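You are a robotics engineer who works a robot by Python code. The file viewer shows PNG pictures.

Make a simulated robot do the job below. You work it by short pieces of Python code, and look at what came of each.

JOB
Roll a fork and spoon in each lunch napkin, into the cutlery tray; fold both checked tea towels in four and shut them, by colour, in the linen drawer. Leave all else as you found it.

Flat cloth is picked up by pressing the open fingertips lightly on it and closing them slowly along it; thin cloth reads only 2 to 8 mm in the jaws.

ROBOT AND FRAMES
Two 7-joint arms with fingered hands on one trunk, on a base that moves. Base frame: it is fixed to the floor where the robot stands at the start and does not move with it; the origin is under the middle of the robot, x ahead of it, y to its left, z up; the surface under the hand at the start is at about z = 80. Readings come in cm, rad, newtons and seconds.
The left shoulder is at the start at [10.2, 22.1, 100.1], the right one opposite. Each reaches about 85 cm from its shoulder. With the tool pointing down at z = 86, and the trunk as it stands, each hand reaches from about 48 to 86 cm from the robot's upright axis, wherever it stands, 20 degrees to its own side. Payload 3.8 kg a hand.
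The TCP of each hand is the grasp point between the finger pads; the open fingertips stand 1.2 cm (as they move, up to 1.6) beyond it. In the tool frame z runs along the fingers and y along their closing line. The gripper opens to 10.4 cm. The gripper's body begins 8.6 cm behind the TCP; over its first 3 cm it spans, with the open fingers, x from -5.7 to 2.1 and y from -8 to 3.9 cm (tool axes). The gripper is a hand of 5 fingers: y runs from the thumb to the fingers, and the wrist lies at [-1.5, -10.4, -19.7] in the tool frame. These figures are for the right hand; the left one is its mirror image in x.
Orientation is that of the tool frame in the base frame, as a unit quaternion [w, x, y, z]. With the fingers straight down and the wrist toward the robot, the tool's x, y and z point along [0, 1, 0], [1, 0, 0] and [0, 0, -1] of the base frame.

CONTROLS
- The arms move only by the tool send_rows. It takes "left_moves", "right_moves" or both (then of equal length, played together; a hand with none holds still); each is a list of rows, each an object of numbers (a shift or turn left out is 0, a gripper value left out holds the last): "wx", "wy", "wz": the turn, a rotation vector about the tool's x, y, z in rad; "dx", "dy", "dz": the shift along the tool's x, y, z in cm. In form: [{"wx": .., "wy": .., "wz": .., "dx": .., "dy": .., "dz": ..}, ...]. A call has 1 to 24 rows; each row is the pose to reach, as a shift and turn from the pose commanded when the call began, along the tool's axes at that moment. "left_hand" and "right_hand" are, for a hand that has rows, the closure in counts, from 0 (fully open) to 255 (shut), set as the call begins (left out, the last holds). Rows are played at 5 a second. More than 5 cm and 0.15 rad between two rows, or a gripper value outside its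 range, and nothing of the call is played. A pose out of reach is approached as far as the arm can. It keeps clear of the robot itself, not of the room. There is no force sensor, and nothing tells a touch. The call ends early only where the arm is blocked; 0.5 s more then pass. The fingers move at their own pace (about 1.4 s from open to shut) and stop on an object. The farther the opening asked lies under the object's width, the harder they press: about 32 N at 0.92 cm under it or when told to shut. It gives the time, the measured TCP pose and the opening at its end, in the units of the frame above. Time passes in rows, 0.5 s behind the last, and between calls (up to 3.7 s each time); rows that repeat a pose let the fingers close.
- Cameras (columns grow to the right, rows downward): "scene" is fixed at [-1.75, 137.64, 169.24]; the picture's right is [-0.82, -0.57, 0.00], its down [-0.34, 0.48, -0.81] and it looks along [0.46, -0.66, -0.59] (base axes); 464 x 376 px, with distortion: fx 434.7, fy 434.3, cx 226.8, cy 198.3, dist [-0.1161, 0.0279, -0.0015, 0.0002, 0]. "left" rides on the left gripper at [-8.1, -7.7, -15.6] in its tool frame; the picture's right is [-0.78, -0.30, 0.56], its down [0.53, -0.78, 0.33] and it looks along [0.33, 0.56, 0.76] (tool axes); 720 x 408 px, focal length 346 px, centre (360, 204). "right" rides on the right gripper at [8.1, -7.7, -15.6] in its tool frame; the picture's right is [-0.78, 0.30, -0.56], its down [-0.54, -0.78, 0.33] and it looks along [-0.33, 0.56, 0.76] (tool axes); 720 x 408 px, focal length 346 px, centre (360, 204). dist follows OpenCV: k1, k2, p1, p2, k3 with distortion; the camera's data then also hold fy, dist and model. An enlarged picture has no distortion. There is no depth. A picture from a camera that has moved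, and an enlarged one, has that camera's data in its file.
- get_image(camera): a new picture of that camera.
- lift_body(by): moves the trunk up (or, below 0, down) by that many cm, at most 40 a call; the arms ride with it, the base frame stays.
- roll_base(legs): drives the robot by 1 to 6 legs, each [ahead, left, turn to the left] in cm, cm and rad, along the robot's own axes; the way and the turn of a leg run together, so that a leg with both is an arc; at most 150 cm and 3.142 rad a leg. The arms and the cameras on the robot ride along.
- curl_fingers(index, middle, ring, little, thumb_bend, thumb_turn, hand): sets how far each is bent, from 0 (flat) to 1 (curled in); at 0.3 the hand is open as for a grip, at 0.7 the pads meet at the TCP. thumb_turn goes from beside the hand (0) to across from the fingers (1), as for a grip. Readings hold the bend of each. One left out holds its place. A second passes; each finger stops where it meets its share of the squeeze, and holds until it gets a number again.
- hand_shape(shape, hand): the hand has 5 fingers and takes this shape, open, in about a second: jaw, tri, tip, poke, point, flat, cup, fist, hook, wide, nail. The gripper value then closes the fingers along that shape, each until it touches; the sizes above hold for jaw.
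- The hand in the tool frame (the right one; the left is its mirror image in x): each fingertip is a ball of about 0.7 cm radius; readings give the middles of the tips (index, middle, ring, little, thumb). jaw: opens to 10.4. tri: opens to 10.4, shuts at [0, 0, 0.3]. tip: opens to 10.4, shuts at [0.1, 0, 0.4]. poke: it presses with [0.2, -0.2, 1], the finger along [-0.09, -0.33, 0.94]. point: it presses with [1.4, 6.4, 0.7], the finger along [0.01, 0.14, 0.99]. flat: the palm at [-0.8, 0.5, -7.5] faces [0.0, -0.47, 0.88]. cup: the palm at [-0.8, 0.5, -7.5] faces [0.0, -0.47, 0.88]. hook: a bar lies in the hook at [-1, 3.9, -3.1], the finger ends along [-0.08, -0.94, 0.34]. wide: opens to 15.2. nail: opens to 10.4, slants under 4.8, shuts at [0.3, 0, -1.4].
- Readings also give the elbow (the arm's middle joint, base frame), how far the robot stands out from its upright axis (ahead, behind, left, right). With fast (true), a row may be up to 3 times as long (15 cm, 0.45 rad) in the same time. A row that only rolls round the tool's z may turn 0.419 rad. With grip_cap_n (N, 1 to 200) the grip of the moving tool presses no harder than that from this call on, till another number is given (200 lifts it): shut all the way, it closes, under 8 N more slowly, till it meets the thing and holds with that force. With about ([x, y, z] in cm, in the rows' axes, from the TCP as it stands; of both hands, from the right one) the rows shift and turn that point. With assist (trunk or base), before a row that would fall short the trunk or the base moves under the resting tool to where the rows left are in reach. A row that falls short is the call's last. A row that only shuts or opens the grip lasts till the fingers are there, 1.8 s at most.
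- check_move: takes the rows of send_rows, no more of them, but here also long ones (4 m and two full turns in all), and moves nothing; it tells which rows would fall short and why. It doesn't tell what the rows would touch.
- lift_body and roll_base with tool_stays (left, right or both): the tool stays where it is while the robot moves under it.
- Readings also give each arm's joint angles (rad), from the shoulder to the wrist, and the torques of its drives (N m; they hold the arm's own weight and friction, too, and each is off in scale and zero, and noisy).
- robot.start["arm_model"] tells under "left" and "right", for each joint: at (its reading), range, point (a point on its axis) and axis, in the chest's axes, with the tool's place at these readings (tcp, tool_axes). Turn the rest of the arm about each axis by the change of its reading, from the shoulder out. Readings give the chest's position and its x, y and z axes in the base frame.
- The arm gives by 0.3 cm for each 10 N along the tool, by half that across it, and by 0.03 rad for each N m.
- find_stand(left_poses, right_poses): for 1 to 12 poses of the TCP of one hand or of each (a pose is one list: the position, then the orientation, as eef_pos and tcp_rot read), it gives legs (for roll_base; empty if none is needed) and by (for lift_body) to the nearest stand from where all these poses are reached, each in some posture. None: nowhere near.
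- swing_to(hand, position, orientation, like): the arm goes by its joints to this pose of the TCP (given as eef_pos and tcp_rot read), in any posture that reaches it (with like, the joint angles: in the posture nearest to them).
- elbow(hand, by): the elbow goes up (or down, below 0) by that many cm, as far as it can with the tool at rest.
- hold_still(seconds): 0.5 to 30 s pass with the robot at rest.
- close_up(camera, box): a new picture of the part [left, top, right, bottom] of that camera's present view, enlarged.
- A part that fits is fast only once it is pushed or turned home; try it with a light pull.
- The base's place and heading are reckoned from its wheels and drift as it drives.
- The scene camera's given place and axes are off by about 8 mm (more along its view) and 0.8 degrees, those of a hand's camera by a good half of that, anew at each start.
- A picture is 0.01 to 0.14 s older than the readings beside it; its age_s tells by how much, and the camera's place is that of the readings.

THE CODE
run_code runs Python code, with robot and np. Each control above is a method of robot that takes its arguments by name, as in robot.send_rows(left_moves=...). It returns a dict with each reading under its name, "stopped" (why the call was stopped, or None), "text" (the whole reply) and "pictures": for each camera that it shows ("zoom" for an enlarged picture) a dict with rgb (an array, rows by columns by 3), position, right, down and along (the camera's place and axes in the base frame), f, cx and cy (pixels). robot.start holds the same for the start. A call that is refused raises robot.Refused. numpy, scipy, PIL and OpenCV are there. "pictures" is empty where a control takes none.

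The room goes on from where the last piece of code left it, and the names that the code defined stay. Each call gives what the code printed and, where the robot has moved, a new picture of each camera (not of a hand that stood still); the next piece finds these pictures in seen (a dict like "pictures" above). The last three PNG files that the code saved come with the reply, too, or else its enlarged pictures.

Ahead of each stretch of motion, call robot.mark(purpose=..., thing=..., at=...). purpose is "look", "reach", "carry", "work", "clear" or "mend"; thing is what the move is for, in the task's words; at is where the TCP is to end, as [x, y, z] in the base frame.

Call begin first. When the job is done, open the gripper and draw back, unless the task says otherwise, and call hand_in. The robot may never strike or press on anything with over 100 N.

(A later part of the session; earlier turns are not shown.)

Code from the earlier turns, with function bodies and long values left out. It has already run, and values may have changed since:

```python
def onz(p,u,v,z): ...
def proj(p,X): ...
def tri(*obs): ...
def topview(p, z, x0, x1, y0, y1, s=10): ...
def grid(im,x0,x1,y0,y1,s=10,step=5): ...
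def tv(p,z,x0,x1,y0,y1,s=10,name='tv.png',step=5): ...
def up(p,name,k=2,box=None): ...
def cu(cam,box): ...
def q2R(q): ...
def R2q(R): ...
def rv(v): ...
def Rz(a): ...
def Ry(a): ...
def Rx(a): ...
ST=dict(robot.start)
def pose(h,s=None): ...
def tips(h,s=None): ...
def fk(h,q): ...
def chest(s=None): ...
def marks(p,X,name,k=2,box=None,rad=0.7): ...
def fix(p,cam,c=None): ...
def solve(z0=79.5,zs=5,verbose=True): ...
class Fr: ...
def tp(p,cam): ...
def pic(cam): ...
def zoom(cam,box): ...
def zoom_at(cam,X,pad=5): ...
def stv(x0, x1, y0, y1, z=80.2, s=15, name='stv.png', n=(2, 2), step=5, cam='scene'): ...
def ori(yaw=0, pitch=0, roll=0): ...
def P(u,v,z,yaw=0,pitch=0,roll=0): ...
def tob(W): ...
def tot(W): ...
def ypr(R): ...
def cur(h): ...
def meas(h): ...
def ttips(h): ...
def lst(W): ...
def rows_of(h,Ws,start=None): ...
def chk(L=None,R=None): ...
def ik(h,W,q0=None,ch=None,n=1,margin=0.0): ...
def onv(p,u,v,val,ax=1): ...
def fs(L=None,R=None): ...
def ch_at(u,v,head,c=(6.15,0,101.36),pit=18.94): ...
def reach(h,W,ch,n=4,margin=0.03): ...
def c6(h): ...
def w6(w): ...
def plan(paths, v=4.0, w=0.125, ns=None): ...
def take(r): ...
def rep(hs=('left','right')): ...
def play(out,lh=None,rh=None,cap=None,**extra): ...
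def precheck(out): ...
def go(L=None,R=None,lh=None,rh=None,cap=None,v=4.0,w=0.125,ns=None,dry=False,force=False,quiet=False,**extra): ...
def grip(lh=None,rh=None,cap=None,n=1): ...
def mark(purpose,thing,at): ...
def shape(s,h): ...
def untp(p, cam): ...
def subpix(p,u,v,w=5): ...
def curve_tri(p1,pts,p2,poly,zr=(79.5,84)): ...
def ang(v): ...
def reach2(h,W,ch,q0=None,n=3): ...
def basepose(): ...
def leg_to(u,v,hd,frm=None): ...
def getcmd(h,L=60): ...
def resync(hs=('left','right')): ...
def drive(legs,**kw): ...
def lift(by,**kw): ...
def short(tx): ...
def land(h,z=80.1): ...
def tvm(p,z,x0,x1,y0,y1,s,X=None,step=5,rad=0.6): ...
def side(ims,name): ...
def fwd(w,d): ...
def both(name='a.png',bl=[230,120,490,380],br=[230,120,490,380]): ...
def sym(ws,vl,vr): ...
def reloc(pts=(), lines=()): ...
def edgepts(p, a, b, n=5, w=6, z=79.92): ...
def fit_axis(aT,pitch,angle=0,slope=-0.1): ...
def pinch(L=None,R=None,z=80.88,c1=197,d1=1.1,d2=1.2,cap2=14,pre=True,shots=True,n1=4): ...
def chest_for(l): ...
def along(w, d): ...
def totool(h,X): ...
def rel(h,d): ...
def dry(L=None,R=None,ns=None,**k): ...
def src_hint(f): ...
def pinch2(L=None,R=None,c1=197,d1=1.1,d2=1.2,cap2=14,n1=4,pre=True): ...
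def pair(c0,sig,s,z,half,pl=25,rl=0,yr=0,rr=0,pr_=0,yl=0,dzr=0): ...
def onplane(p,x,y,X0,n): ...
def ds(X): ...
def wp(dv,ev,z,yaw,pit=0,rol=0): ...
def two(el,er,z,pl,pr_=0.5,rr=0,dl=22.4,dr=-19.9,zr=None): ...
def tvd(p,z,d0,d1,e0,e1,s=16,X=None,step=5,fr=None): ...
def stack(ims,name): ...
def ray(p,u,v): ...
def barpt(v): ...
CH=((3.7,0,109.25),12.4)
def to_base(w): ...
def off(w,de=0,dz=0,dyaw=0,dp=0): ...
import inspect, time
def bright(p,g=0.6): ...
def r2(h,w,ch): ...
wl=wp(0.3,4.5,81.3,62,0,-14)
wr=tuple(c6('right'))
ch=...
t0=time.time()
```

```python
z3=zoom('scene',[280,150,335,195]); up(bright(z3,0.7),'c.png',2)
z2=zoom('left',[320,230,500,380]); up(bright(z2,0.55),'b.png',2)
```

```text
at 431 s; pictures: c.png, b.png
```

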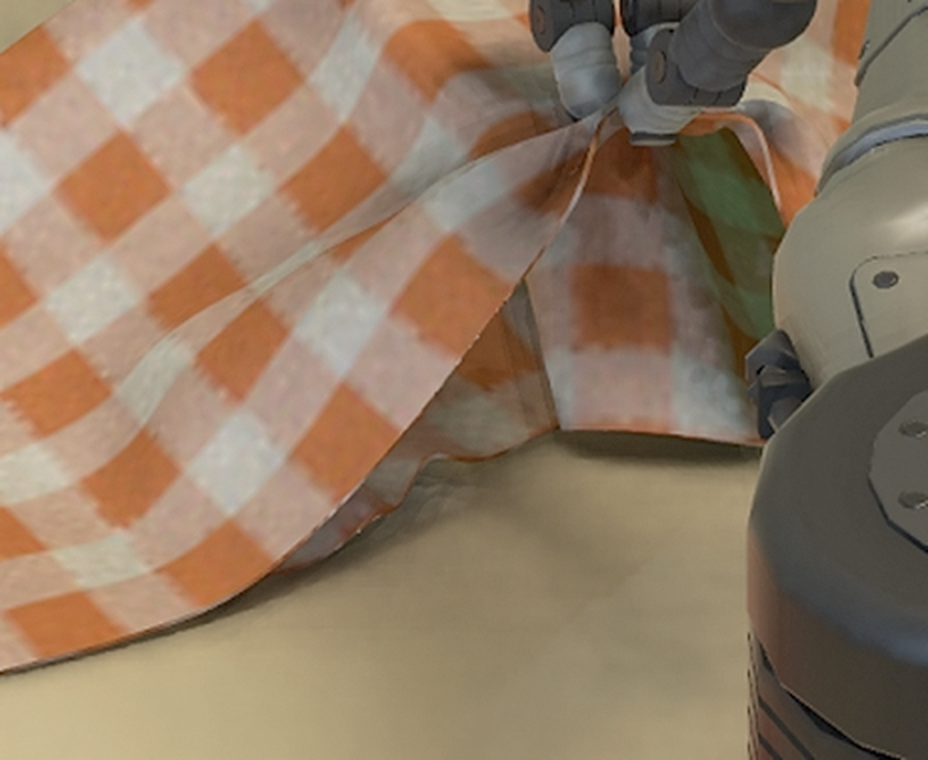

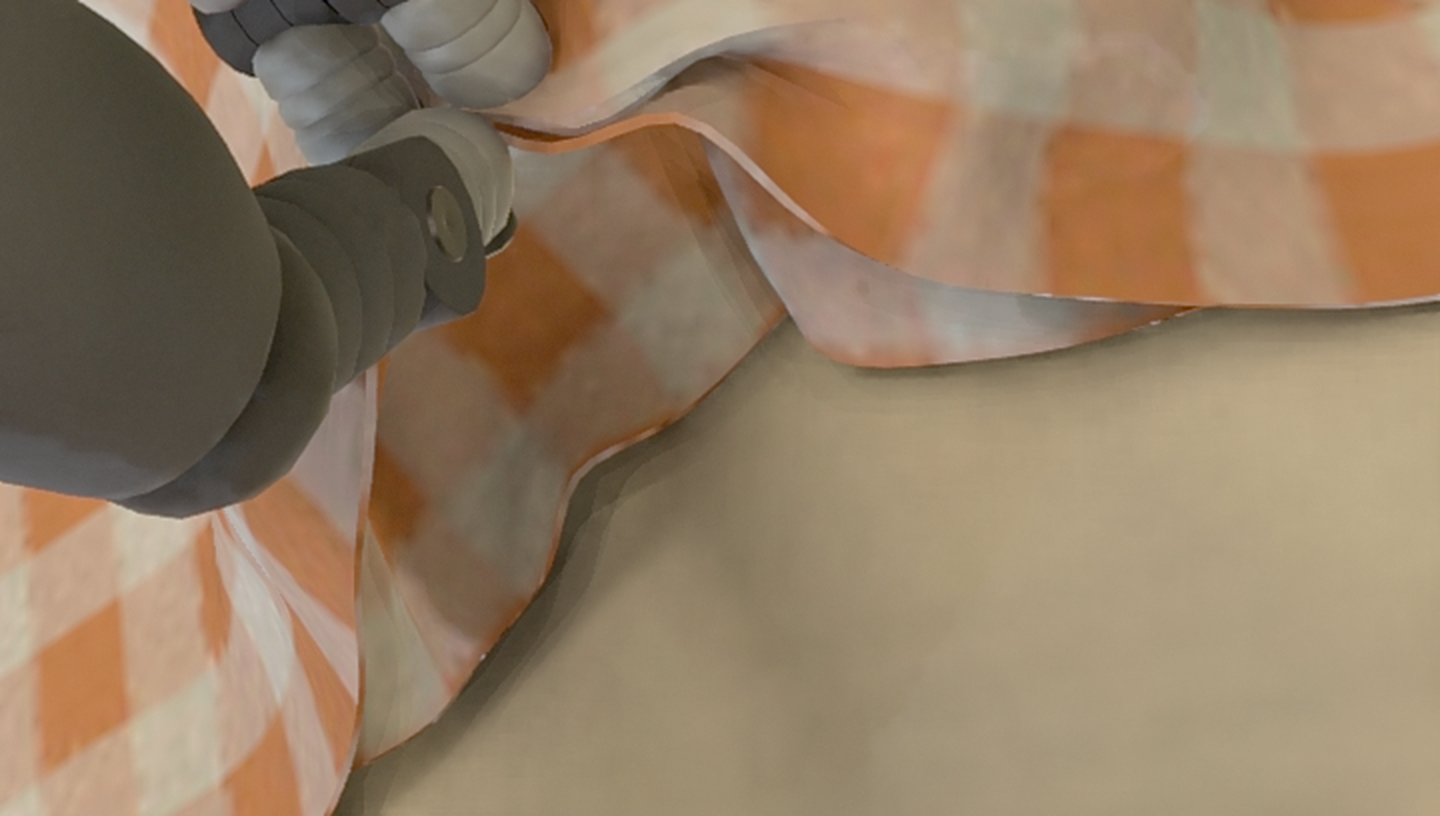

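```python
for a,b in (((562,428),(820,350)),((672,433),(925,367)),((435,455),(580,470)),((580,345),(790,240)),((380,517),(470,670))):
    r=tri((z3,a[0]/2,a[1]/2),(z2,b[0]/2,b[1]/2))
    X=r[0] if isinstance(r,tuple) else r
    print(ds(X), r)
print(ttips('left'), proj(z3,ttips('left'))*2)
```

```text
[ 1.1  3.2 80.3] (array([21.65, 11.68, 80.27]), [0.22, 0.22])
[-0.6  1.7 80.9] (array([19.58, 10.81, 80.89]), [0.07, 0.07])
[ 4.8  2.7 80.8] (array([22.91, 15.2 , 80.77]), [0.02, 0.02])
[ 0.4  4.  81.9] (array([22.08, 10.68, 81.86]), [0.23, 0.23])
[ 7.2  0.7 80.9] (array([22.21, 18.25, 80.85]), [0.06, 0.06])
[[20.72 10.92 89.74]
 [21.47 12.33 89.76]
 [20.06 15.1  96.35]
 [20.32 16.29 96.8 ]
 [19.97 12.19 89.96]] [[ 670.75   75.26]
 [ 605.46   85.34]
 [ 618.64 -117.25]
 [ 577.96 -121.24]
 [ 666.51   98.36]]
at 431 s; pictures: none, as the robot has not moved
```

```python
import dis
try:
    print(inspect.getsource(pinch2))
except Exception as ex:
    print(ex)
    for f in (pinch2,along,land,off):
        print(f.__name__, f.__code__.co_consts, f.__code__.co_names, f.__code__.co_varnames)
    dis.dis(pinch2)
```

```text
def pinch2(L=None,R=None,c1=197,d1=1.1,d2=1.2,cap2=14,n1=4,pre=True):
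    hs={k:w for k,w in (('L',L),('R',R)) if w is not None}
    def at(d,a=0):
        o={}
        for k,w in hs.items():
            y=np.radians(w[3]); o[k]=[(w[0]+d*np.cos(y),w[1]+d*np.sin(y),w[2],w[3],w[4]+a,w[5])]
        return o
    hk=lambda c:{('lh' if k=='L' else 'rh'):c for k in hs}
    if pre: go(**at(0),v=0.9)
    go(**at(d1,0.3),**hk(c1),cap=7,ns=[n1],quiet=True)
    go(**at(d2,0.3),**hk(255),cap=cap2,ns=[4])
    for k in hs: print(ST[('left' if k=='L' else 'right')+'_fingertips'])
at 431 s; pictures: none, as the robot has not moved
```

```python
L=[wp(0.7,4.3,85.5,-26.3,11),wp(0.6,6.1,82.0,-26.3,12)]
R_=[wp(1.0,15.0,85.5,140,4),wp(0.9,16.0,81.8,140,7)]
s=dry(L=L,R=R_,ns=[3,4]); print(s)
if 'every row' in s:
    mark('mend','orange tea towel',L[-1][:3])
    go(L=L,R=R_,ns=[3,4])
    z2=zoom('left',[280,180,560,400]); up(bright(z2,0.7),'b.png',2)
    z3=zoom('scene',[270,140,345,205]); up(bright(z3,0.8),'c.png',2)
```

```text
7 rows every row is in reach
left at [23.92  9.75 82.08] [-26.3  11.8  -0. ] err [-0.14 -0.17  0.08] w 0.45 tipz [81.93 81.93 88.36 88.81 81.97] elbow [ -9.  43. 101.]
right at [33.07  5.87 81.85] [140.1   6.8  -0. ] err [-0.    0.06  0.05] w 0.38 tipz [81.72 81.67 88.34 88.85 81.72] elbow [ 12.  -8. 104.]
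at 433 s; pictures: scene, right, left, b.png, c.png
```

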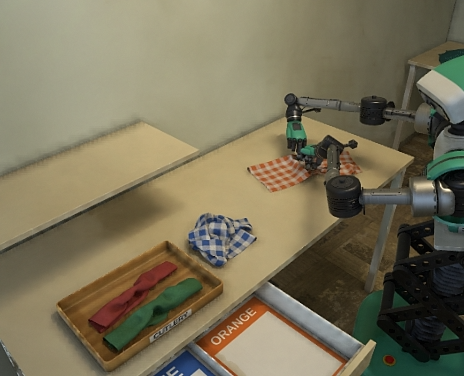

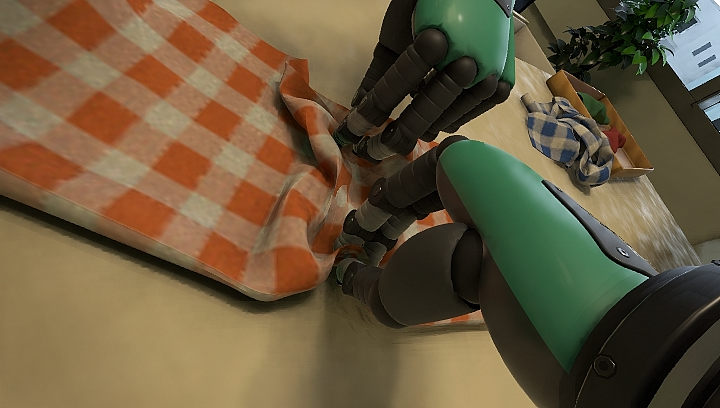

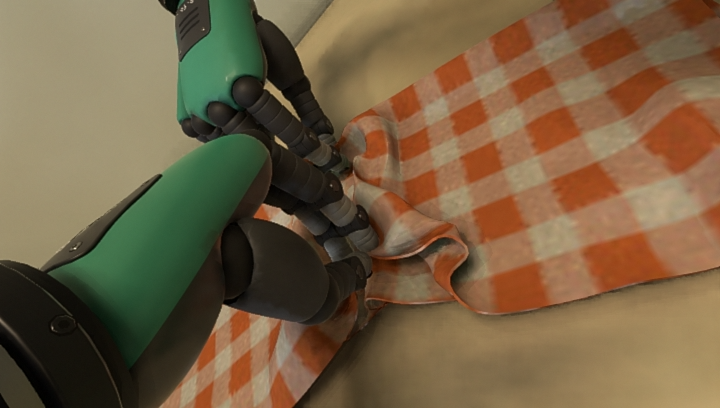

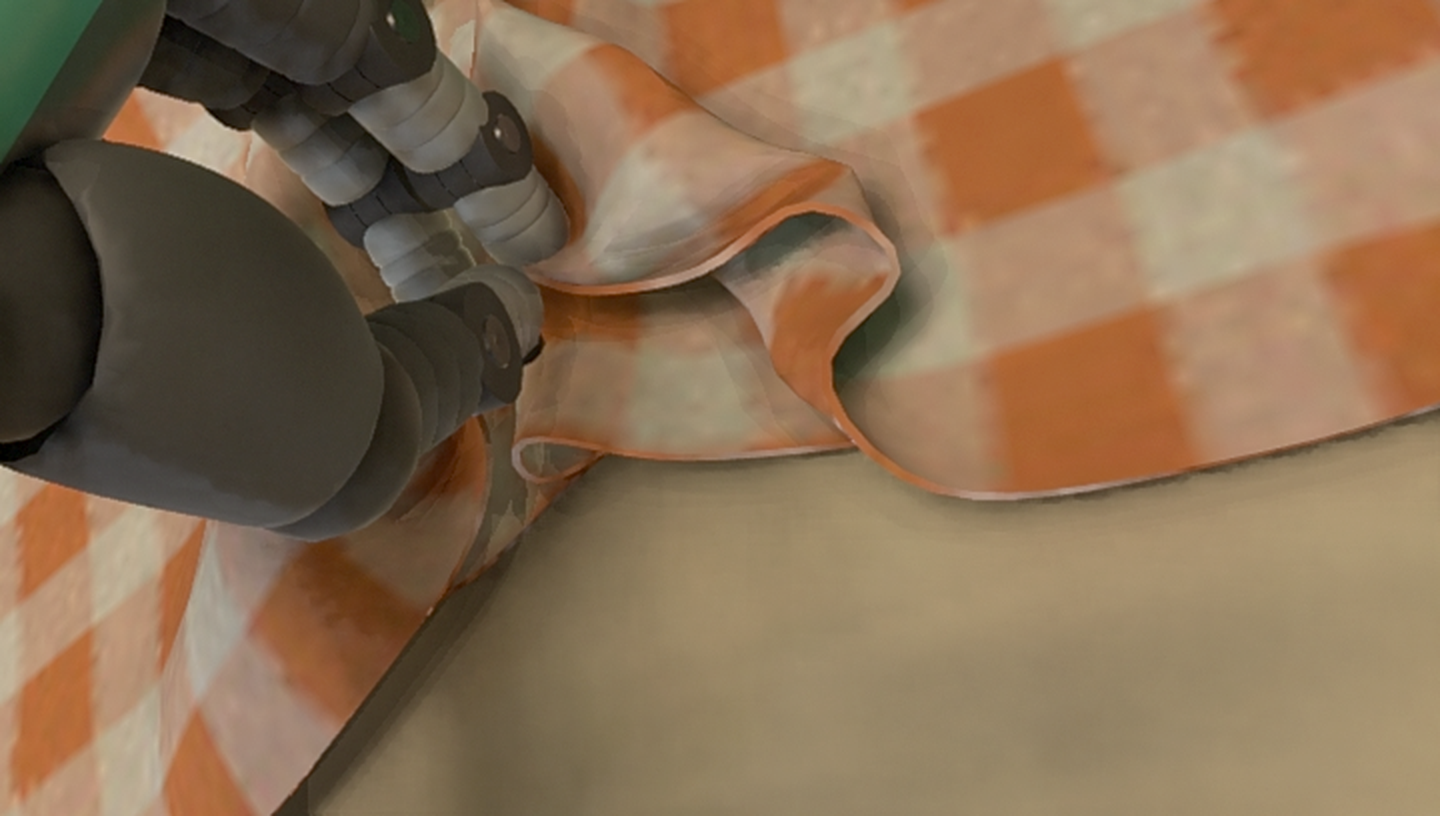

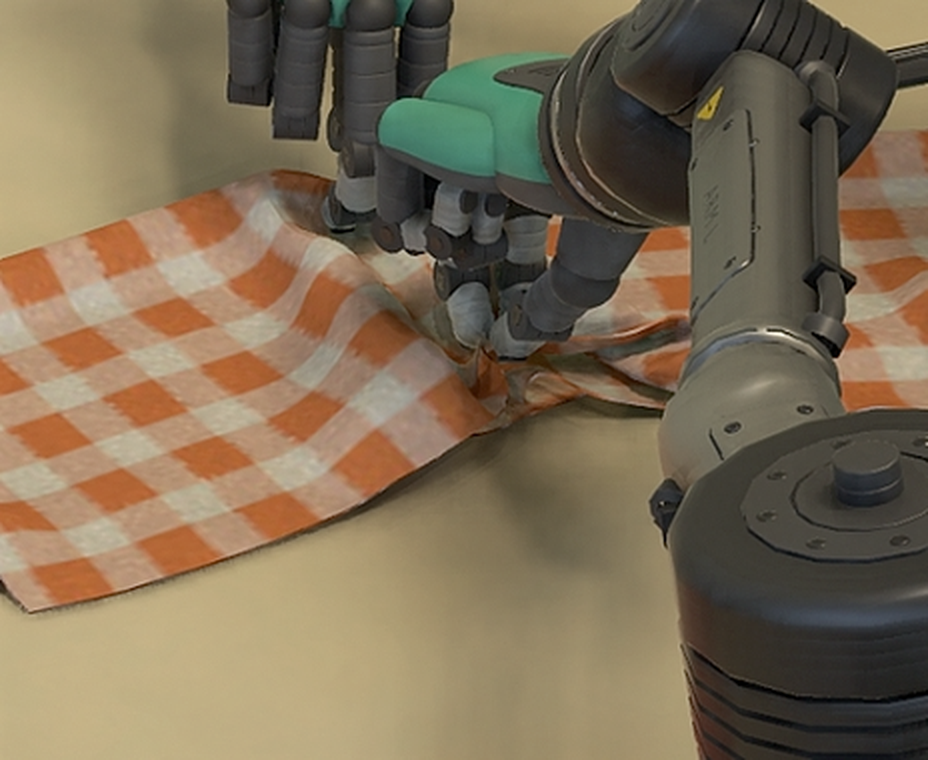

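```python
for x,y in ((520,460),(560,440),(600,457),(700,458),(850,448),(500,560),(440,610),(630,340),(980,497)):
    print((x,y),[ds(onz(z2,x/2,y/2,zz)) for zz in (80.2,81.0)])
for a,b in (((535,375),(525,450)),((583,397),(602,457))):
    r=tri((z3,a[0]/2,a[1]/2),(z2,b[0]/2,b[1]/2)); print(ds(r[0]),r[1])
print([ds(x) for x in ttips('left')]); print([ds(x) for x in ttips('right')])
im=tvd(pic('left'),80.4,-10,12,-3,14,60,step=2); im.save('a.png')
```

```text
(520, 460) [array([ 1.4,  4.9, 80.2]), array([ 0.9,  4.4, 81. ])]
(560, 440) [array([ 0.7,  4.8, 80.2]), array([ 0.2,  4.3, 81. ])]
(600, 457) [array([ 0.1,  4.3, 80.2]), array([-0.3,  3.8, 81. ])]
(700, 458) [array([-1.4,  3.5, 80.2]), array([-1.8,  3.1, 81. ])]
(850, 448) [array([-3.5,  2.7, 80.2]), array([-3.7,  2.3, 81. ])]
(500, 560) [array([ 2.1,  3.5, 80.2]), array([ 1.6,  3.1, 81. ])]
(440, 610) [array([ 3.3,  3.3, 80.2]), array([ 2.7,  2.9, 81. ])]
(630, 340) [array([-0.9,  5.8, 80.2]), array([-1.3,  5.2, 81. ])]
(980, 497) [array([-4.7,  1.4, 80.2]), array([-4.9,  1.1, 81. ])]
[ 0.7  4.3 81.3] [0.02, 0.02]
[-0.5  3.5 80.9] [0.32, 0.32]
[array([-0.6,  6.9, 81.9]), array([ 1.3,  6.9, 81.9]), array([ 2.9,  4.4, 88.4]), array([ 4.1,  4.1, 88.8]), array([ 0.3,  5.6, 82. ])]
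[array([ 0.4, 14.9, 81.7]), array([ 2. , 15.5, 81.7]), array([ 3. , 17.8, 88.3]), array([ 4.2, 18.2, 88.9]), array([ 0.9, 16.4, 81.7])]
at 433 s; pictures: a.png
```

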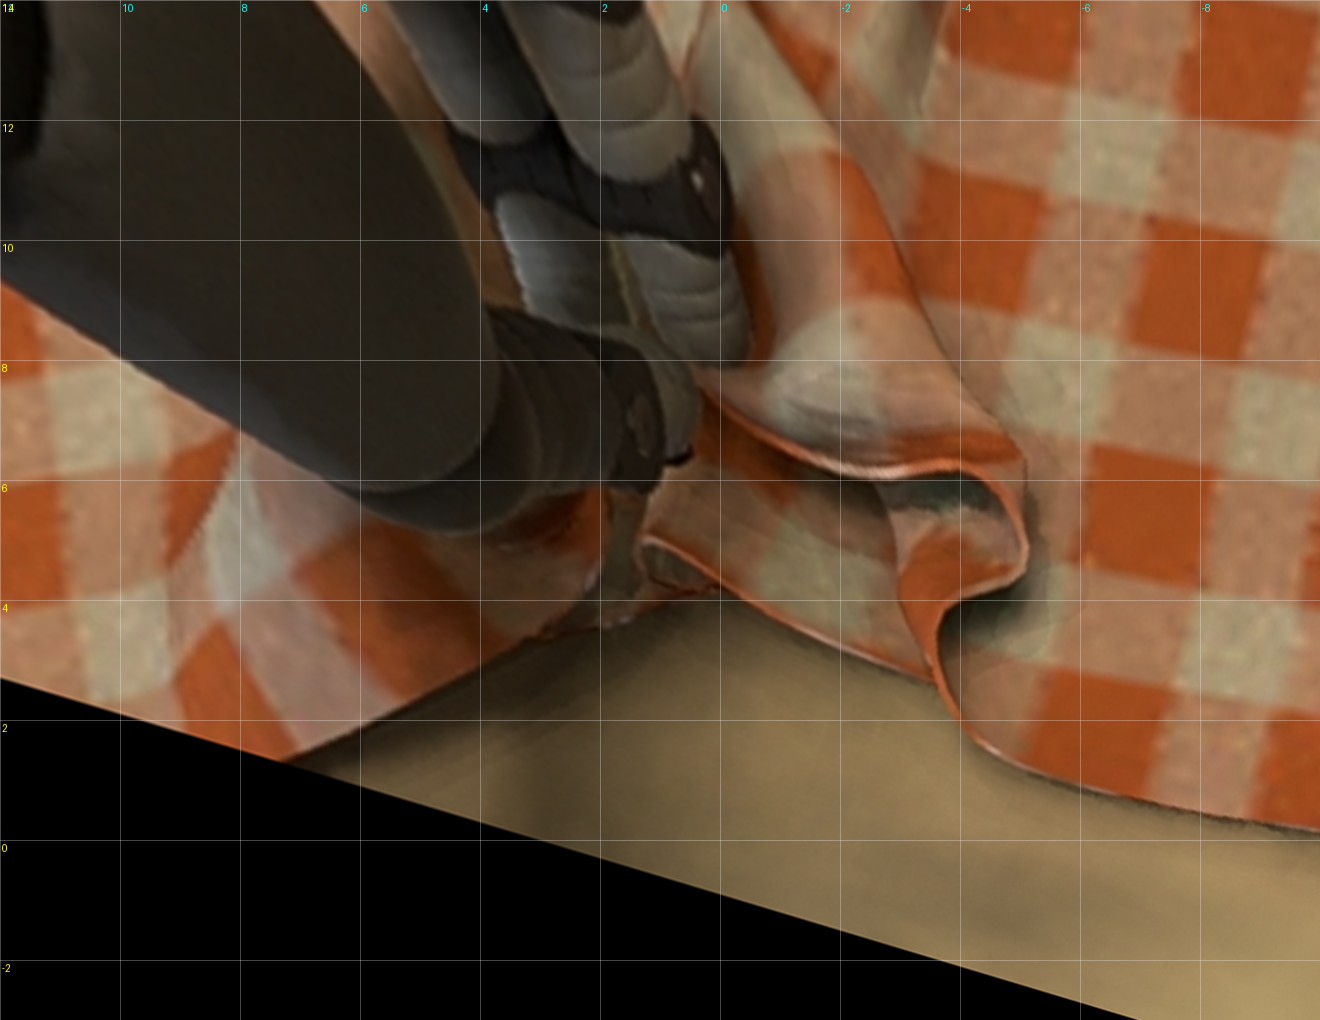

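```python
w0=wp(0.6,5.8,82.4,-26.3,6)
mark('mend','orange tea towel',wp(0.6,7.0,81.2,-26.3,6)[:3])
go(L=[w0],lh=148,ns=[4])
z2=zoom('left',[280,180,560,400]); 
marks(bright(z2,0.7),land('left'),'b.png',2,rad=0.7)
print([ds(x) for x in ttips('left')])
z3=zoom('scene',[280,150,335,195]); up(bright(z3,0.8),'c.png',2)
```

```text
left at [23.83 10.05 82.37] [-26.3   6.2   0.1] err [ 0.03 -0.01 -0.03] w 4.32 tipz [82.29 82.34 87.7  88.43 81.68] elbow [ -8.  42. 102.]
[array([-0.3,  8.8, 82.3]), array([ 1.5,  8.8, 82.3]), array([ 3.2,  4.6, 87.7]), array([ 4.2,  4.4, 88.4]), array([ 0.6,  2.9, 81.7])]
at 435 s; pictures: scene, left, b.png, c.png
```

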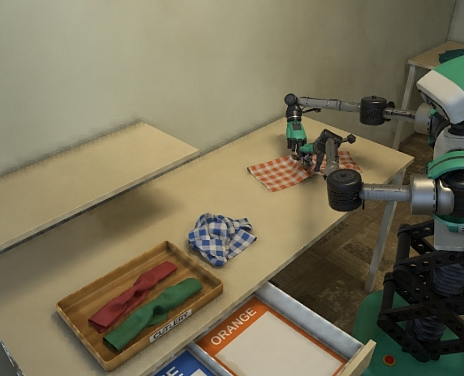

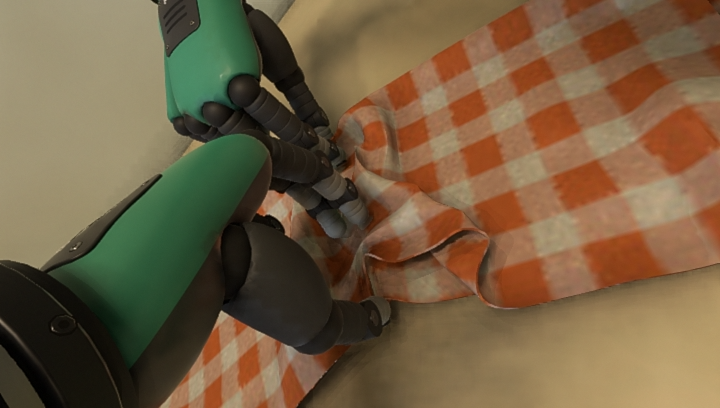

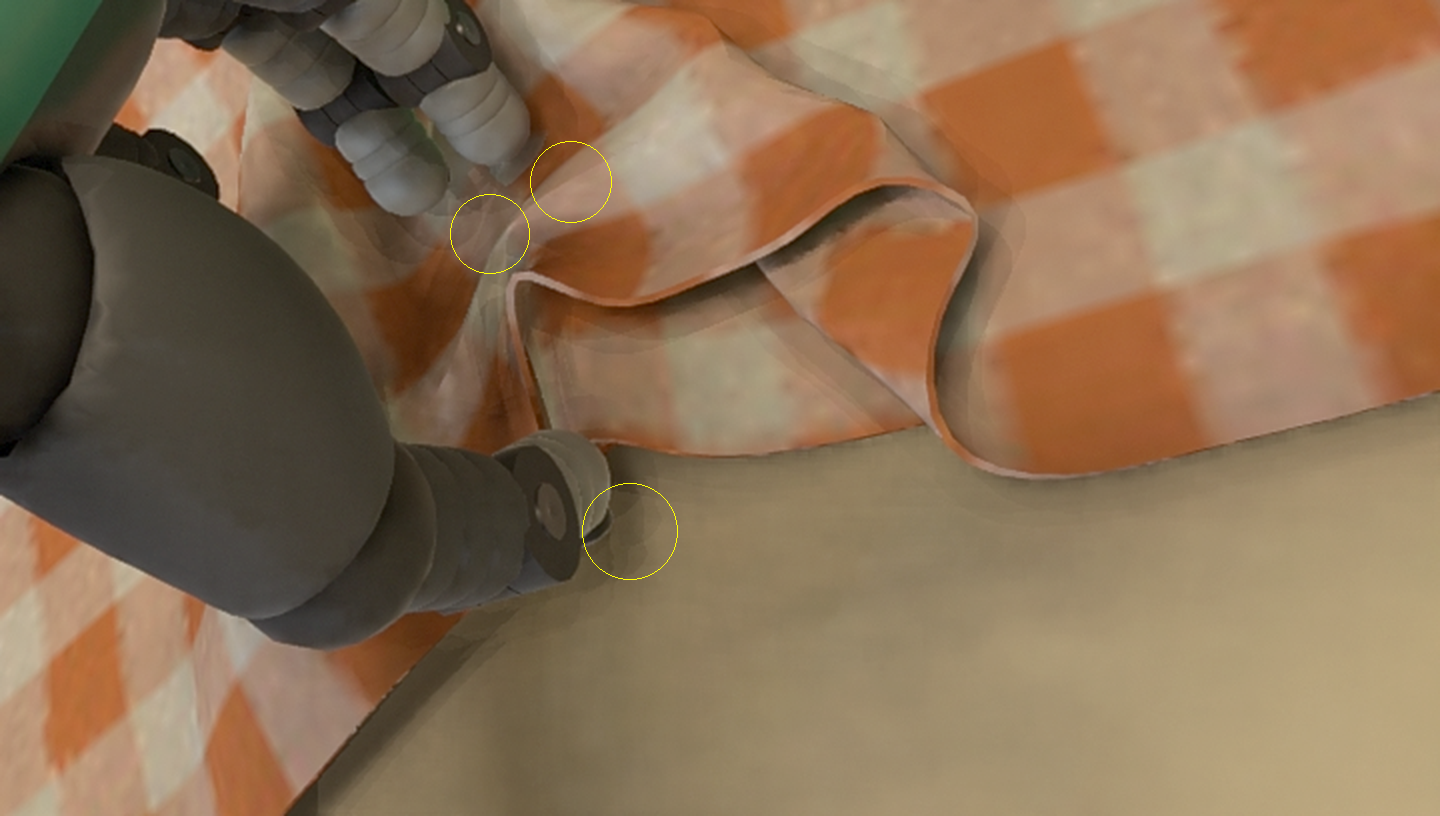

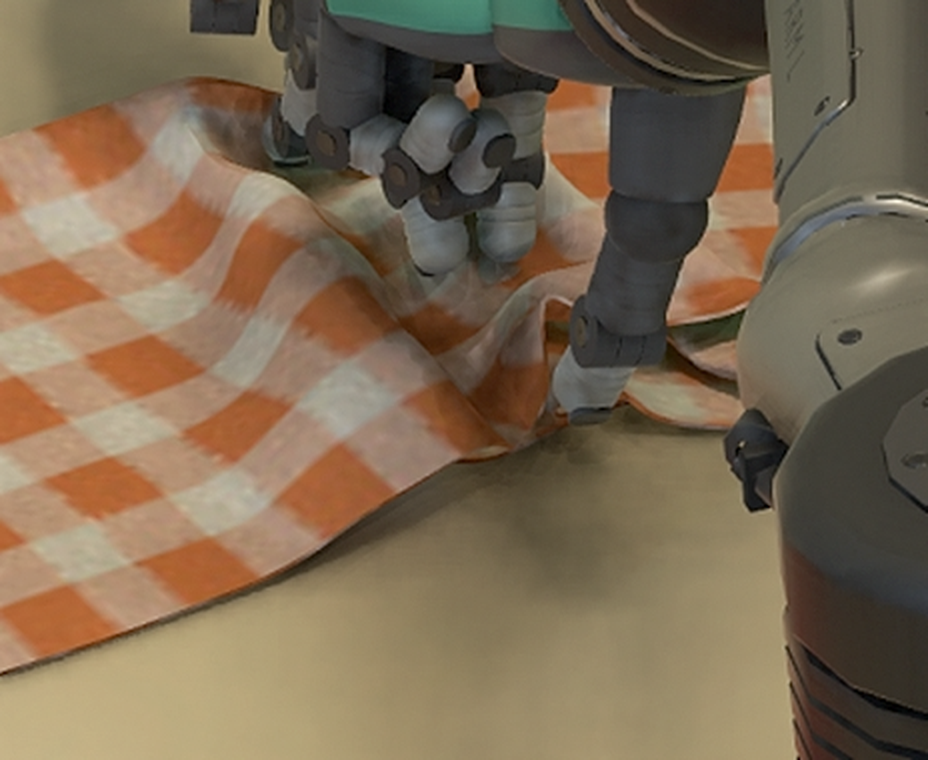

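```python
gl=wp(0.5,6.0,81.12,-26.3,5.5)
pinch2(L=gl,d1=1.1,d2=1.2)
z2=zoom('left',[280,180,560,400]); up(bright(z2,0.7),'b.png',2)
z3=zoom('scene',[280,150,335,195]); up(bright(z3,0.8),'c.png',2)
```

```text
left at [23.94  9.66 81.54] [-26.3   5.6  -0.1] err [ 0.01 -0.22  0.42] w 4.38 tipz [81.39 81.47 86.87 87.6  80.96] elbow [ -8.  41. 102.]
left at [24.9   9.27 81.24] [-26.4   5.8   0.1] err [-0.1  -0.07  0.12] w 1.15 tipz [81.08 80.98 87.68 88.09 81.08] elbow [ -7.  40. 102.]
[[-0.97, 1.08, 0.27], [0.92, 1.07, 0.37], [2.45, -0.44, -6.51], [3.67, -0.68, -6.95], [0.03, -0.82, 0.08]]
at 438 s; pictures: scene, left, b.png, c.png
```

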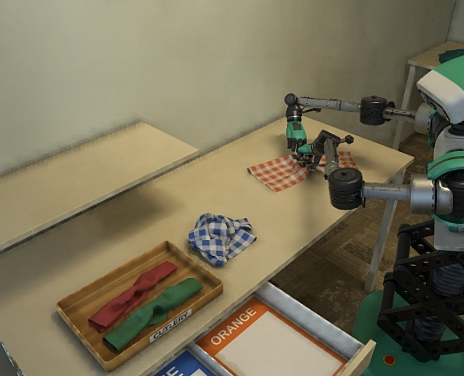

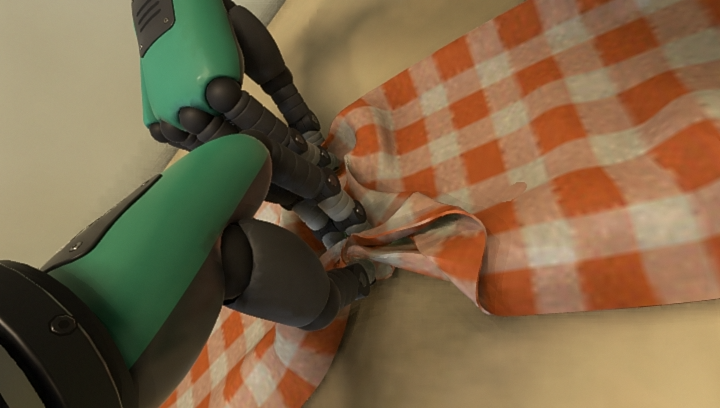

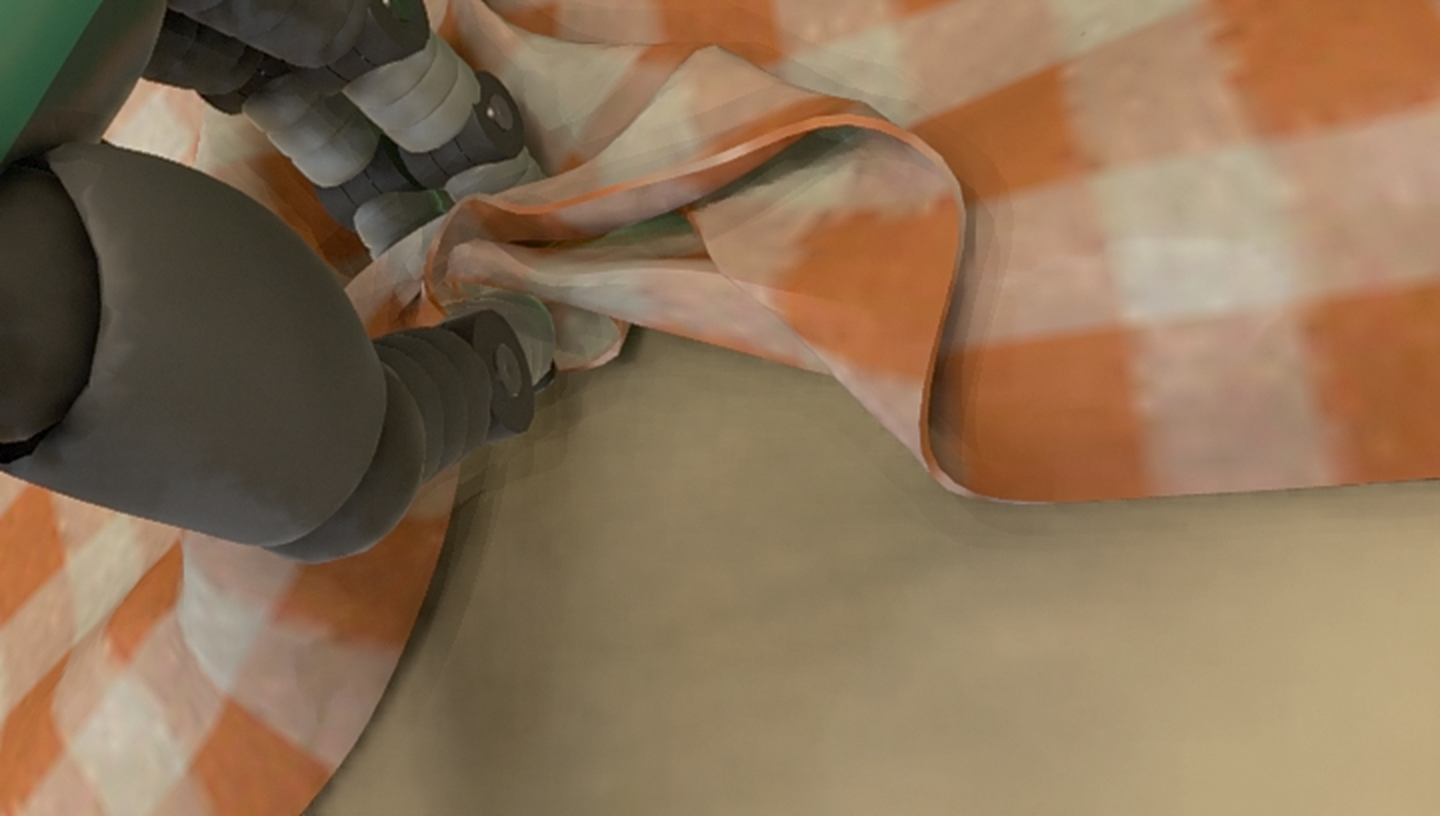

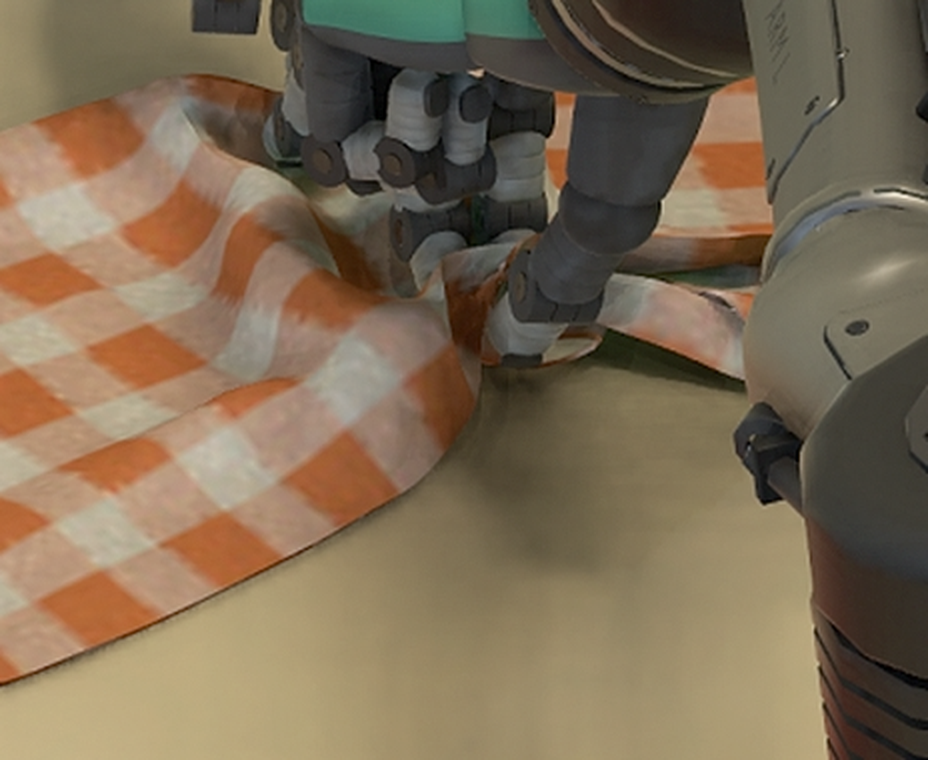

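```python
L=[wp(0.6,6.6,86,-26.3,6),wp(0.6,5.6,94,-26.3,6)]
R_=[wp(0.9,15.7,86,138,6),wp(0.9,14.8,94,134,4)]
s=dry(L=L,R=R_,ns=[4,4]); print(s)
if 'every row' in s:
    mark('work','orange tea towel',L[-1][:3])
    go(L=L,R=R_,ns=[4,4])
    z3=zoom('scene',[250,120,370,215]); up(bright(z3,0.8),'c.png',2)
```

```text
8 rows every row is in reach
left at [23.31 10.14 93.96] [-26.3   5.8   0.1] err [-0.3  -0.   -0.04] w 0.67 tipz [ 93.64  93.79 100.46 100.81  93.61] elbow [ -8.  42. 108.]
right at [32.08  6.39 94.15] [134.    4.3   0.3] err [0.08 0.05 0.15] w 0.38 tipz [ 93.99  93.93 100.67 101.19  94.04] elbow [ 12. -15. 109.]
at 440 s; pictures: scene, right, left, c.png
```

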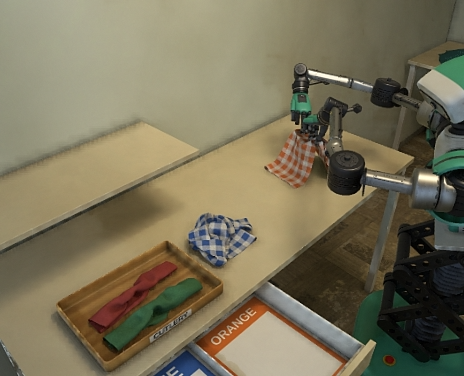

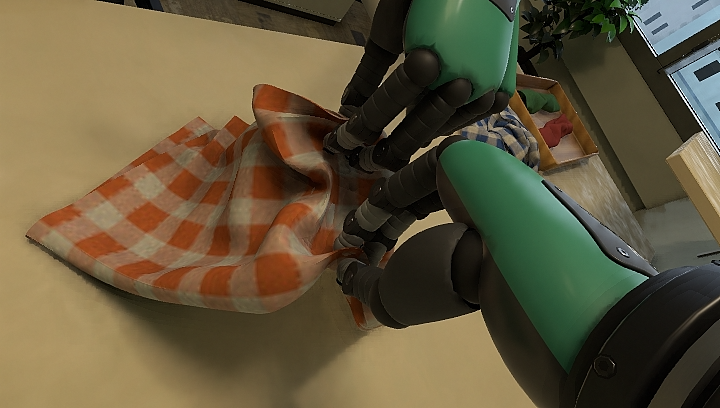

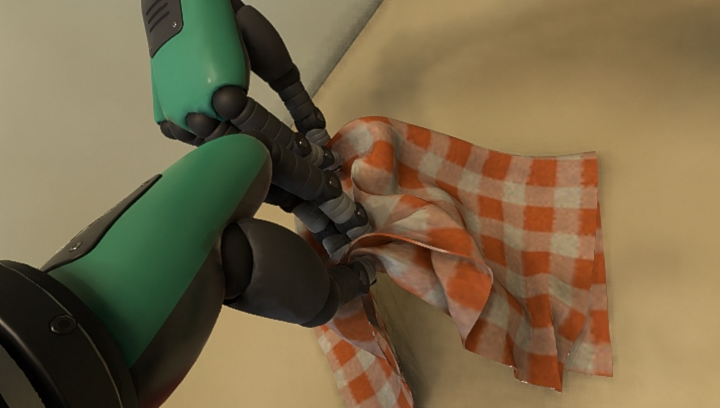

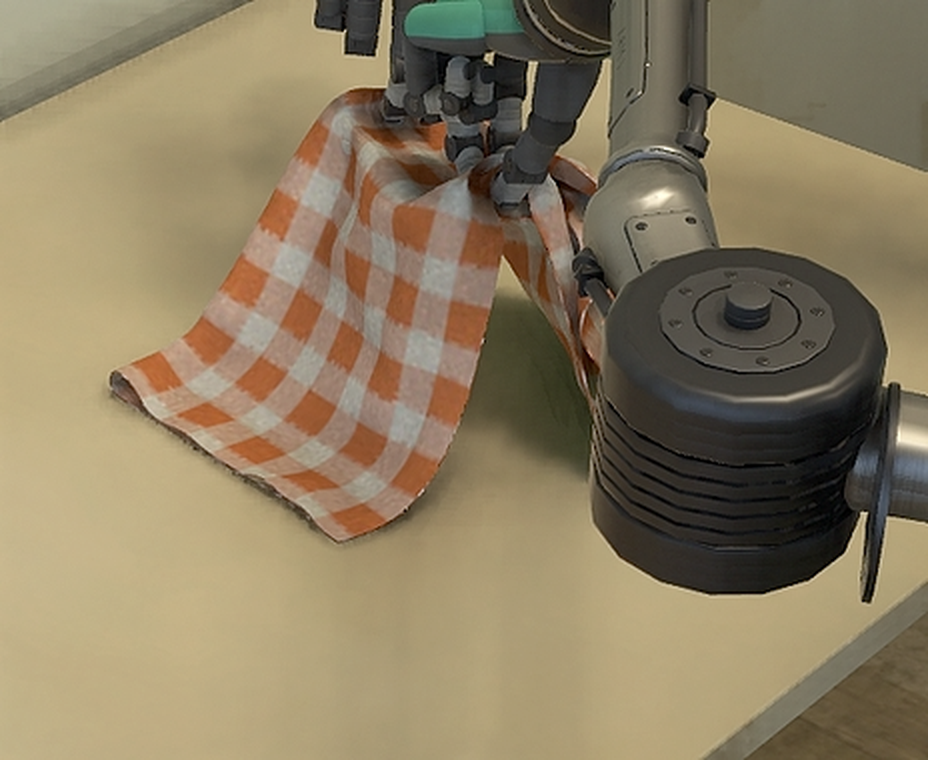

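```python
print(ST['stands out'], ST['chest position'], ST['trunk travel left (down, up)'])
t0=time.time()
def lay(vc,u,z,half=4.6,pit=5,rol=0):
    return (u,vc+half,z,-90,pit,rol),(u,vc-half,z,90,pit,-rol)
for (u,v,hd) in [(-68,77,0),(-72,77,0),(-66,70,0)]:
    ch=ch_at(u,v,hd,*CH)
    o=[]
    for uu,zz in ((-10,110),(-6,94),(-28,71)):
        a,b=lay(77.3,uu,zz); o.append((round(r2('left',a,ch),1),round(r2('right',b,ch),1)))
    print((u,v,hd),o)
print(time.time()-t0)
```

```text
[69.4, 34.7, 34.4, 43.8] [0.72, 8.99, 109.25] [-16.8, 28.8]
(-68, 77, 0) [(0.0, 0.0), (0.0, 0.0), (0.0, 0.0)]
(-72, 77, 0) [(0.0, 0.0), (0.0, 0.0), (0.0, 0.0)]
(-66, 70, 0) [(0.0, 0.0), (0.0, 0.0), (0.0, 0.0)]
17.029996156692505
at 440 s; pictures: none, as the robot has not moved
```

```python
def rob(a,l,z,yaw,pit,rol=0,bp=None):
    u,v,hd=bp or basepose(); h=np.radians(hd)
    return (u+a*np.cos(h)-l*np.sin(h), v+a*np.sin(h)+l*np.cos(h), z, yaw+hd, pit, rol)
def spine(m,ang,z,half=4.65,pit=5):
    a=np.radians(ang); t=np.array([np.cos(a),np.sin(a)])
    l=np.array(m)-half*t; r=np.array(m)+half*t
    return (l[0],l[1],z,ang,pit,0),(r[0],r[1],z,ang+180,pit,0)
u0,v0,hd0=basepose()
mc=rob(57,2,116,0,0)[:2]
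a1,b1=spine((27.0,9.0),-29,105); b1=b1[:3]+(130,4,0)
a2,b2=spine((24.5,17),-45,112); b2=b2[:3]+(122,4,0)
a3,b3=spine(mc,hd0-90,116); 
L=[a1,a2,a3]; R_=[b1,b2,b3]
s=dry(L=L,R=R_,ns=[4,4,5]); print(s, np.round(a3,1),np.round(b3,1))
if 'every row' in s:
    mark('work','orange tea towel',a3[:3])
    t0=time.time()
    go(L=L,R=R_,ns=[4,4,5]); print(time.time()-t0)
    z3=zoom('scene',[200,70,360,210]); up(bright(z3,0.8),'c.png',2)
```

```text
13 rows every row is in reach [ 17.7  36.  116.  -67.1   5.    0. ] [ 21.3  27.5 116.  112.9   5.    0. ]
left at [ 17.6   35.98 115.84] [-67.1   5.1   0.1] err [-0.11 -0.05 -0.16] w 0.35 tipz [115.5  115.52 122.36 122.71 115.46] elbow [-12.  49. 115.]
right at [ 21.36  27.34 115.96] [112.9   5.    0. ] err [ 0.03 -0.12 -0.04] w 0.37 tipz [115.8  115.75 122.48 123.   115.85] elbow [ 10.  -6. 119.]
22.086153507232666
at 445 s; pictures: scene, right, left, c.png
```

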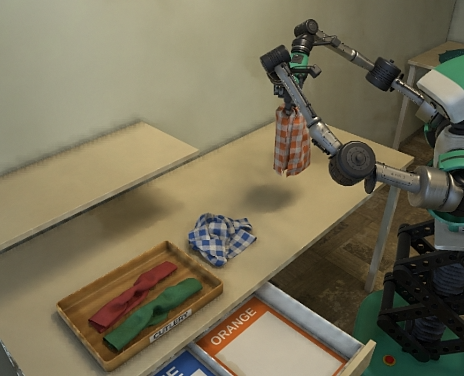

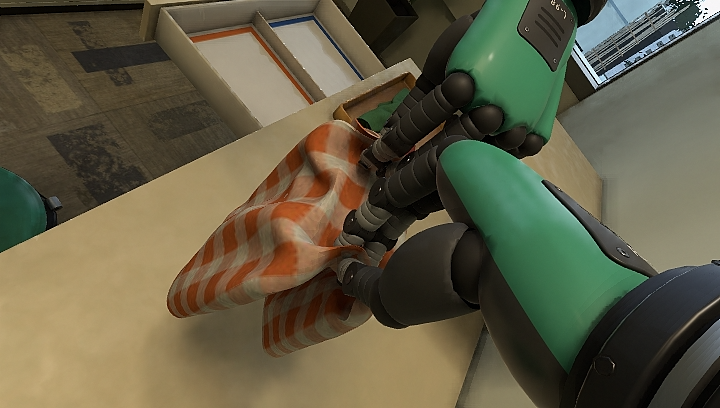

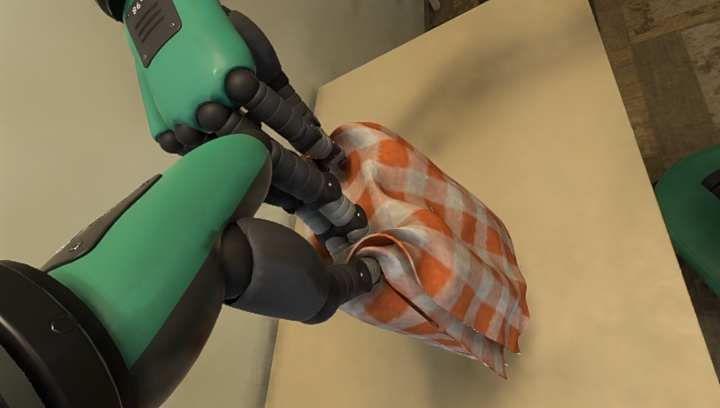

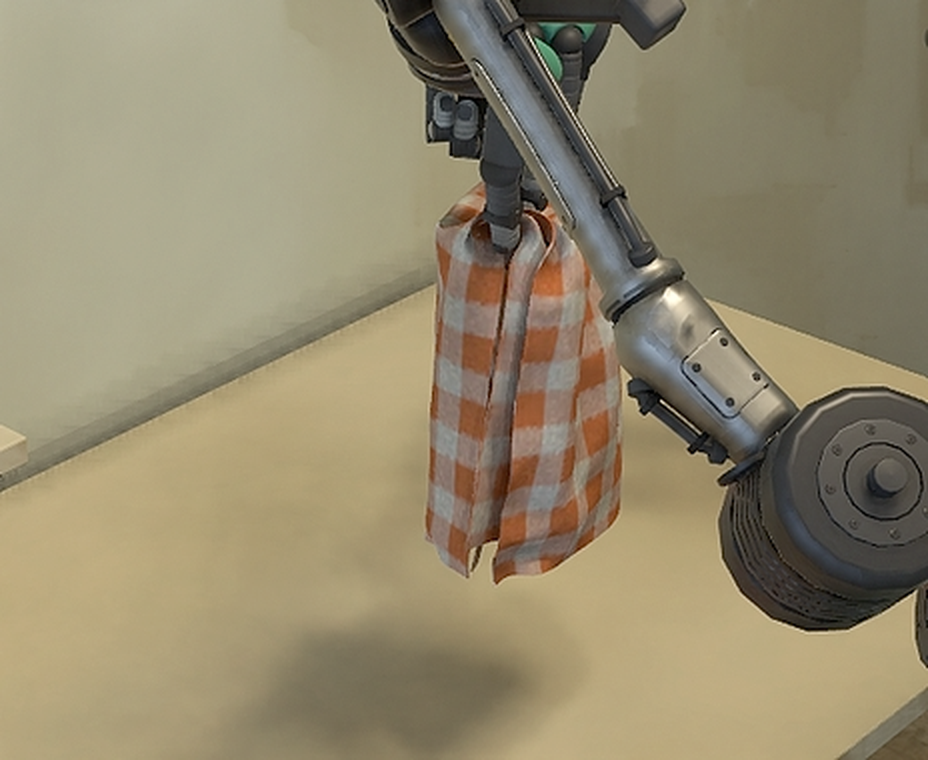

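```python
mark('carry','orange tea towel',[-13,77,116])
t0=time.time()
l1=leg_to(-66,22,4); l2=leg_to(-70,75,0,frm=(-66,22,4)); print(l1,l2)
drive([l1,l2]); print(time.time()-t0, basepose()); resync()
z3=zoom('scene',[130,150,464,376]); up(z3,'c.png',2)
```

```text
[-29.68569387557361, 21.86453958597624, -0.3300027390776966] [-2.1483262346613112, 53.11809829368228, -0.06981317007977318]
stopped None base [-70.24  75.1    0.45] t 450.5
left at [-13.25  81.59 115.85] [-90.    5.1   0.1] err [-0.16  0.02 -0.03] w 0.3 tipz [115.51 115.66 122.37 122.72 115.5 ] elbow [-36. 105. 115.]
right at [-13.03  72.41 115.9 ] [90.   5.2  0.1] err [-0.03  0.21 -0.02] w 0.37 tipz [115.75 115.69 122.42 122.93 115.79] elbow [-37.  46. 119.]
31.627457857131958 (np.float64(-70.24232297487292), np.float64(75.09572286260385), np.float64(0.4478186077806683))
at 451 s; pictures: scene, right, left, c.png
```

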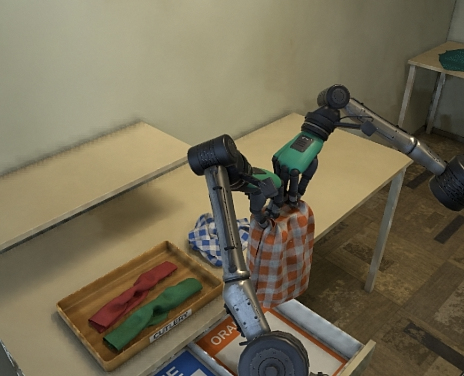

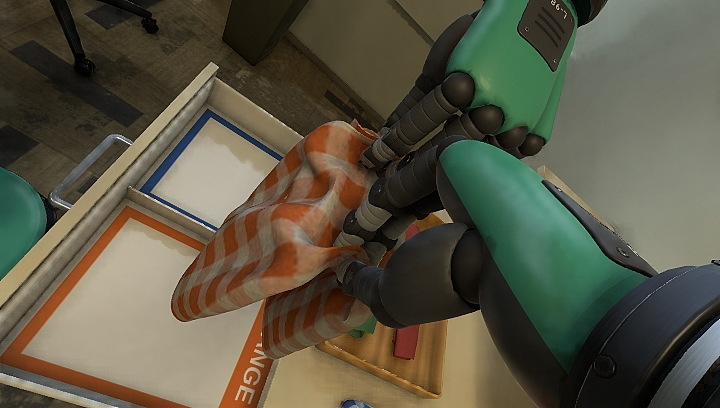

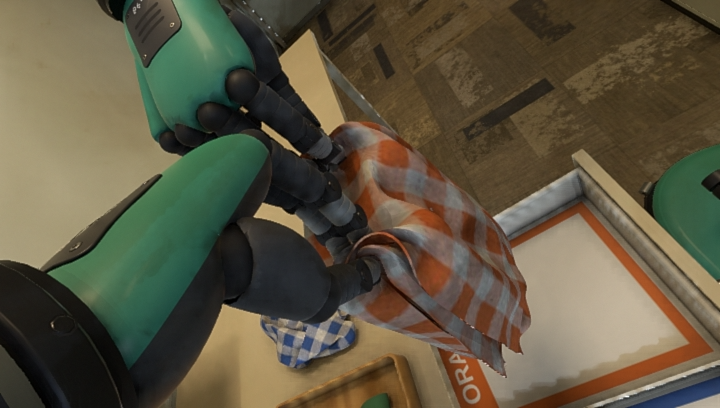

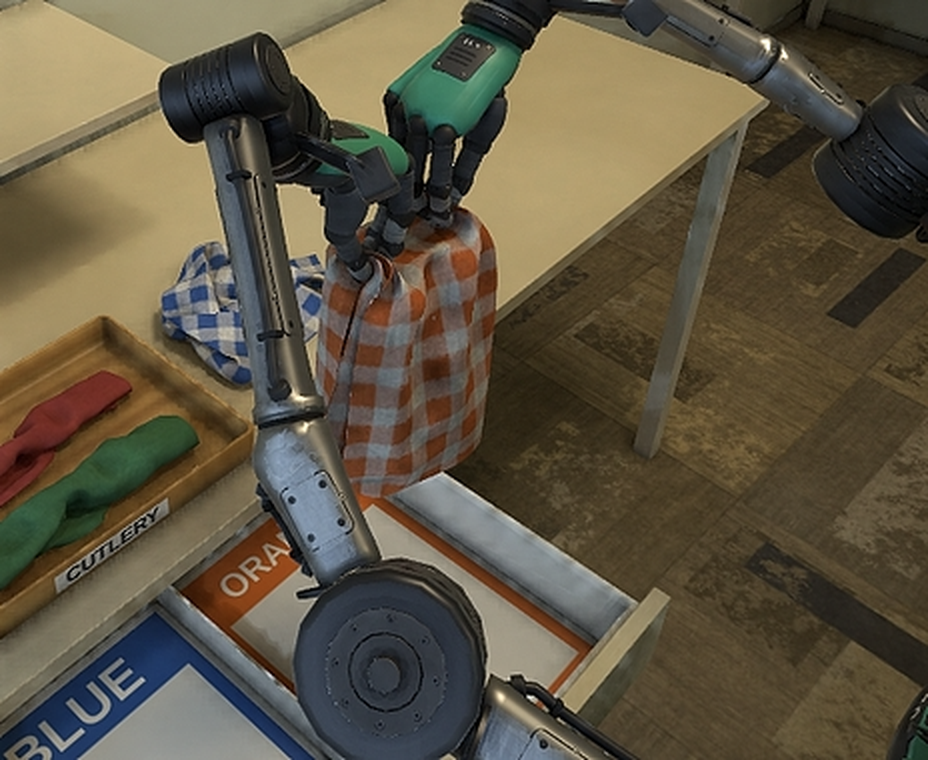

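```python
pl=pic('left'); pr=pic('right'); psn=zoom('scene',[170,250,400,376])
side([tvm(pl,68.5,-40,8,55,105,10),tvm(pr,68.5,-40,8,55,105,10),tvm(psn,68.5,-40,8,55,105,10)],'a.png')
zl=zoom('left',[400,200,620,400]); up(bright(zl,0.8),'b.png',1.5)
zs=zoom('scene',[235,260,325,325]); up(bright(zs,0.8),'c.png',2)
```

```text
at 452 s; pictures: a.png, b.png, c.png
```

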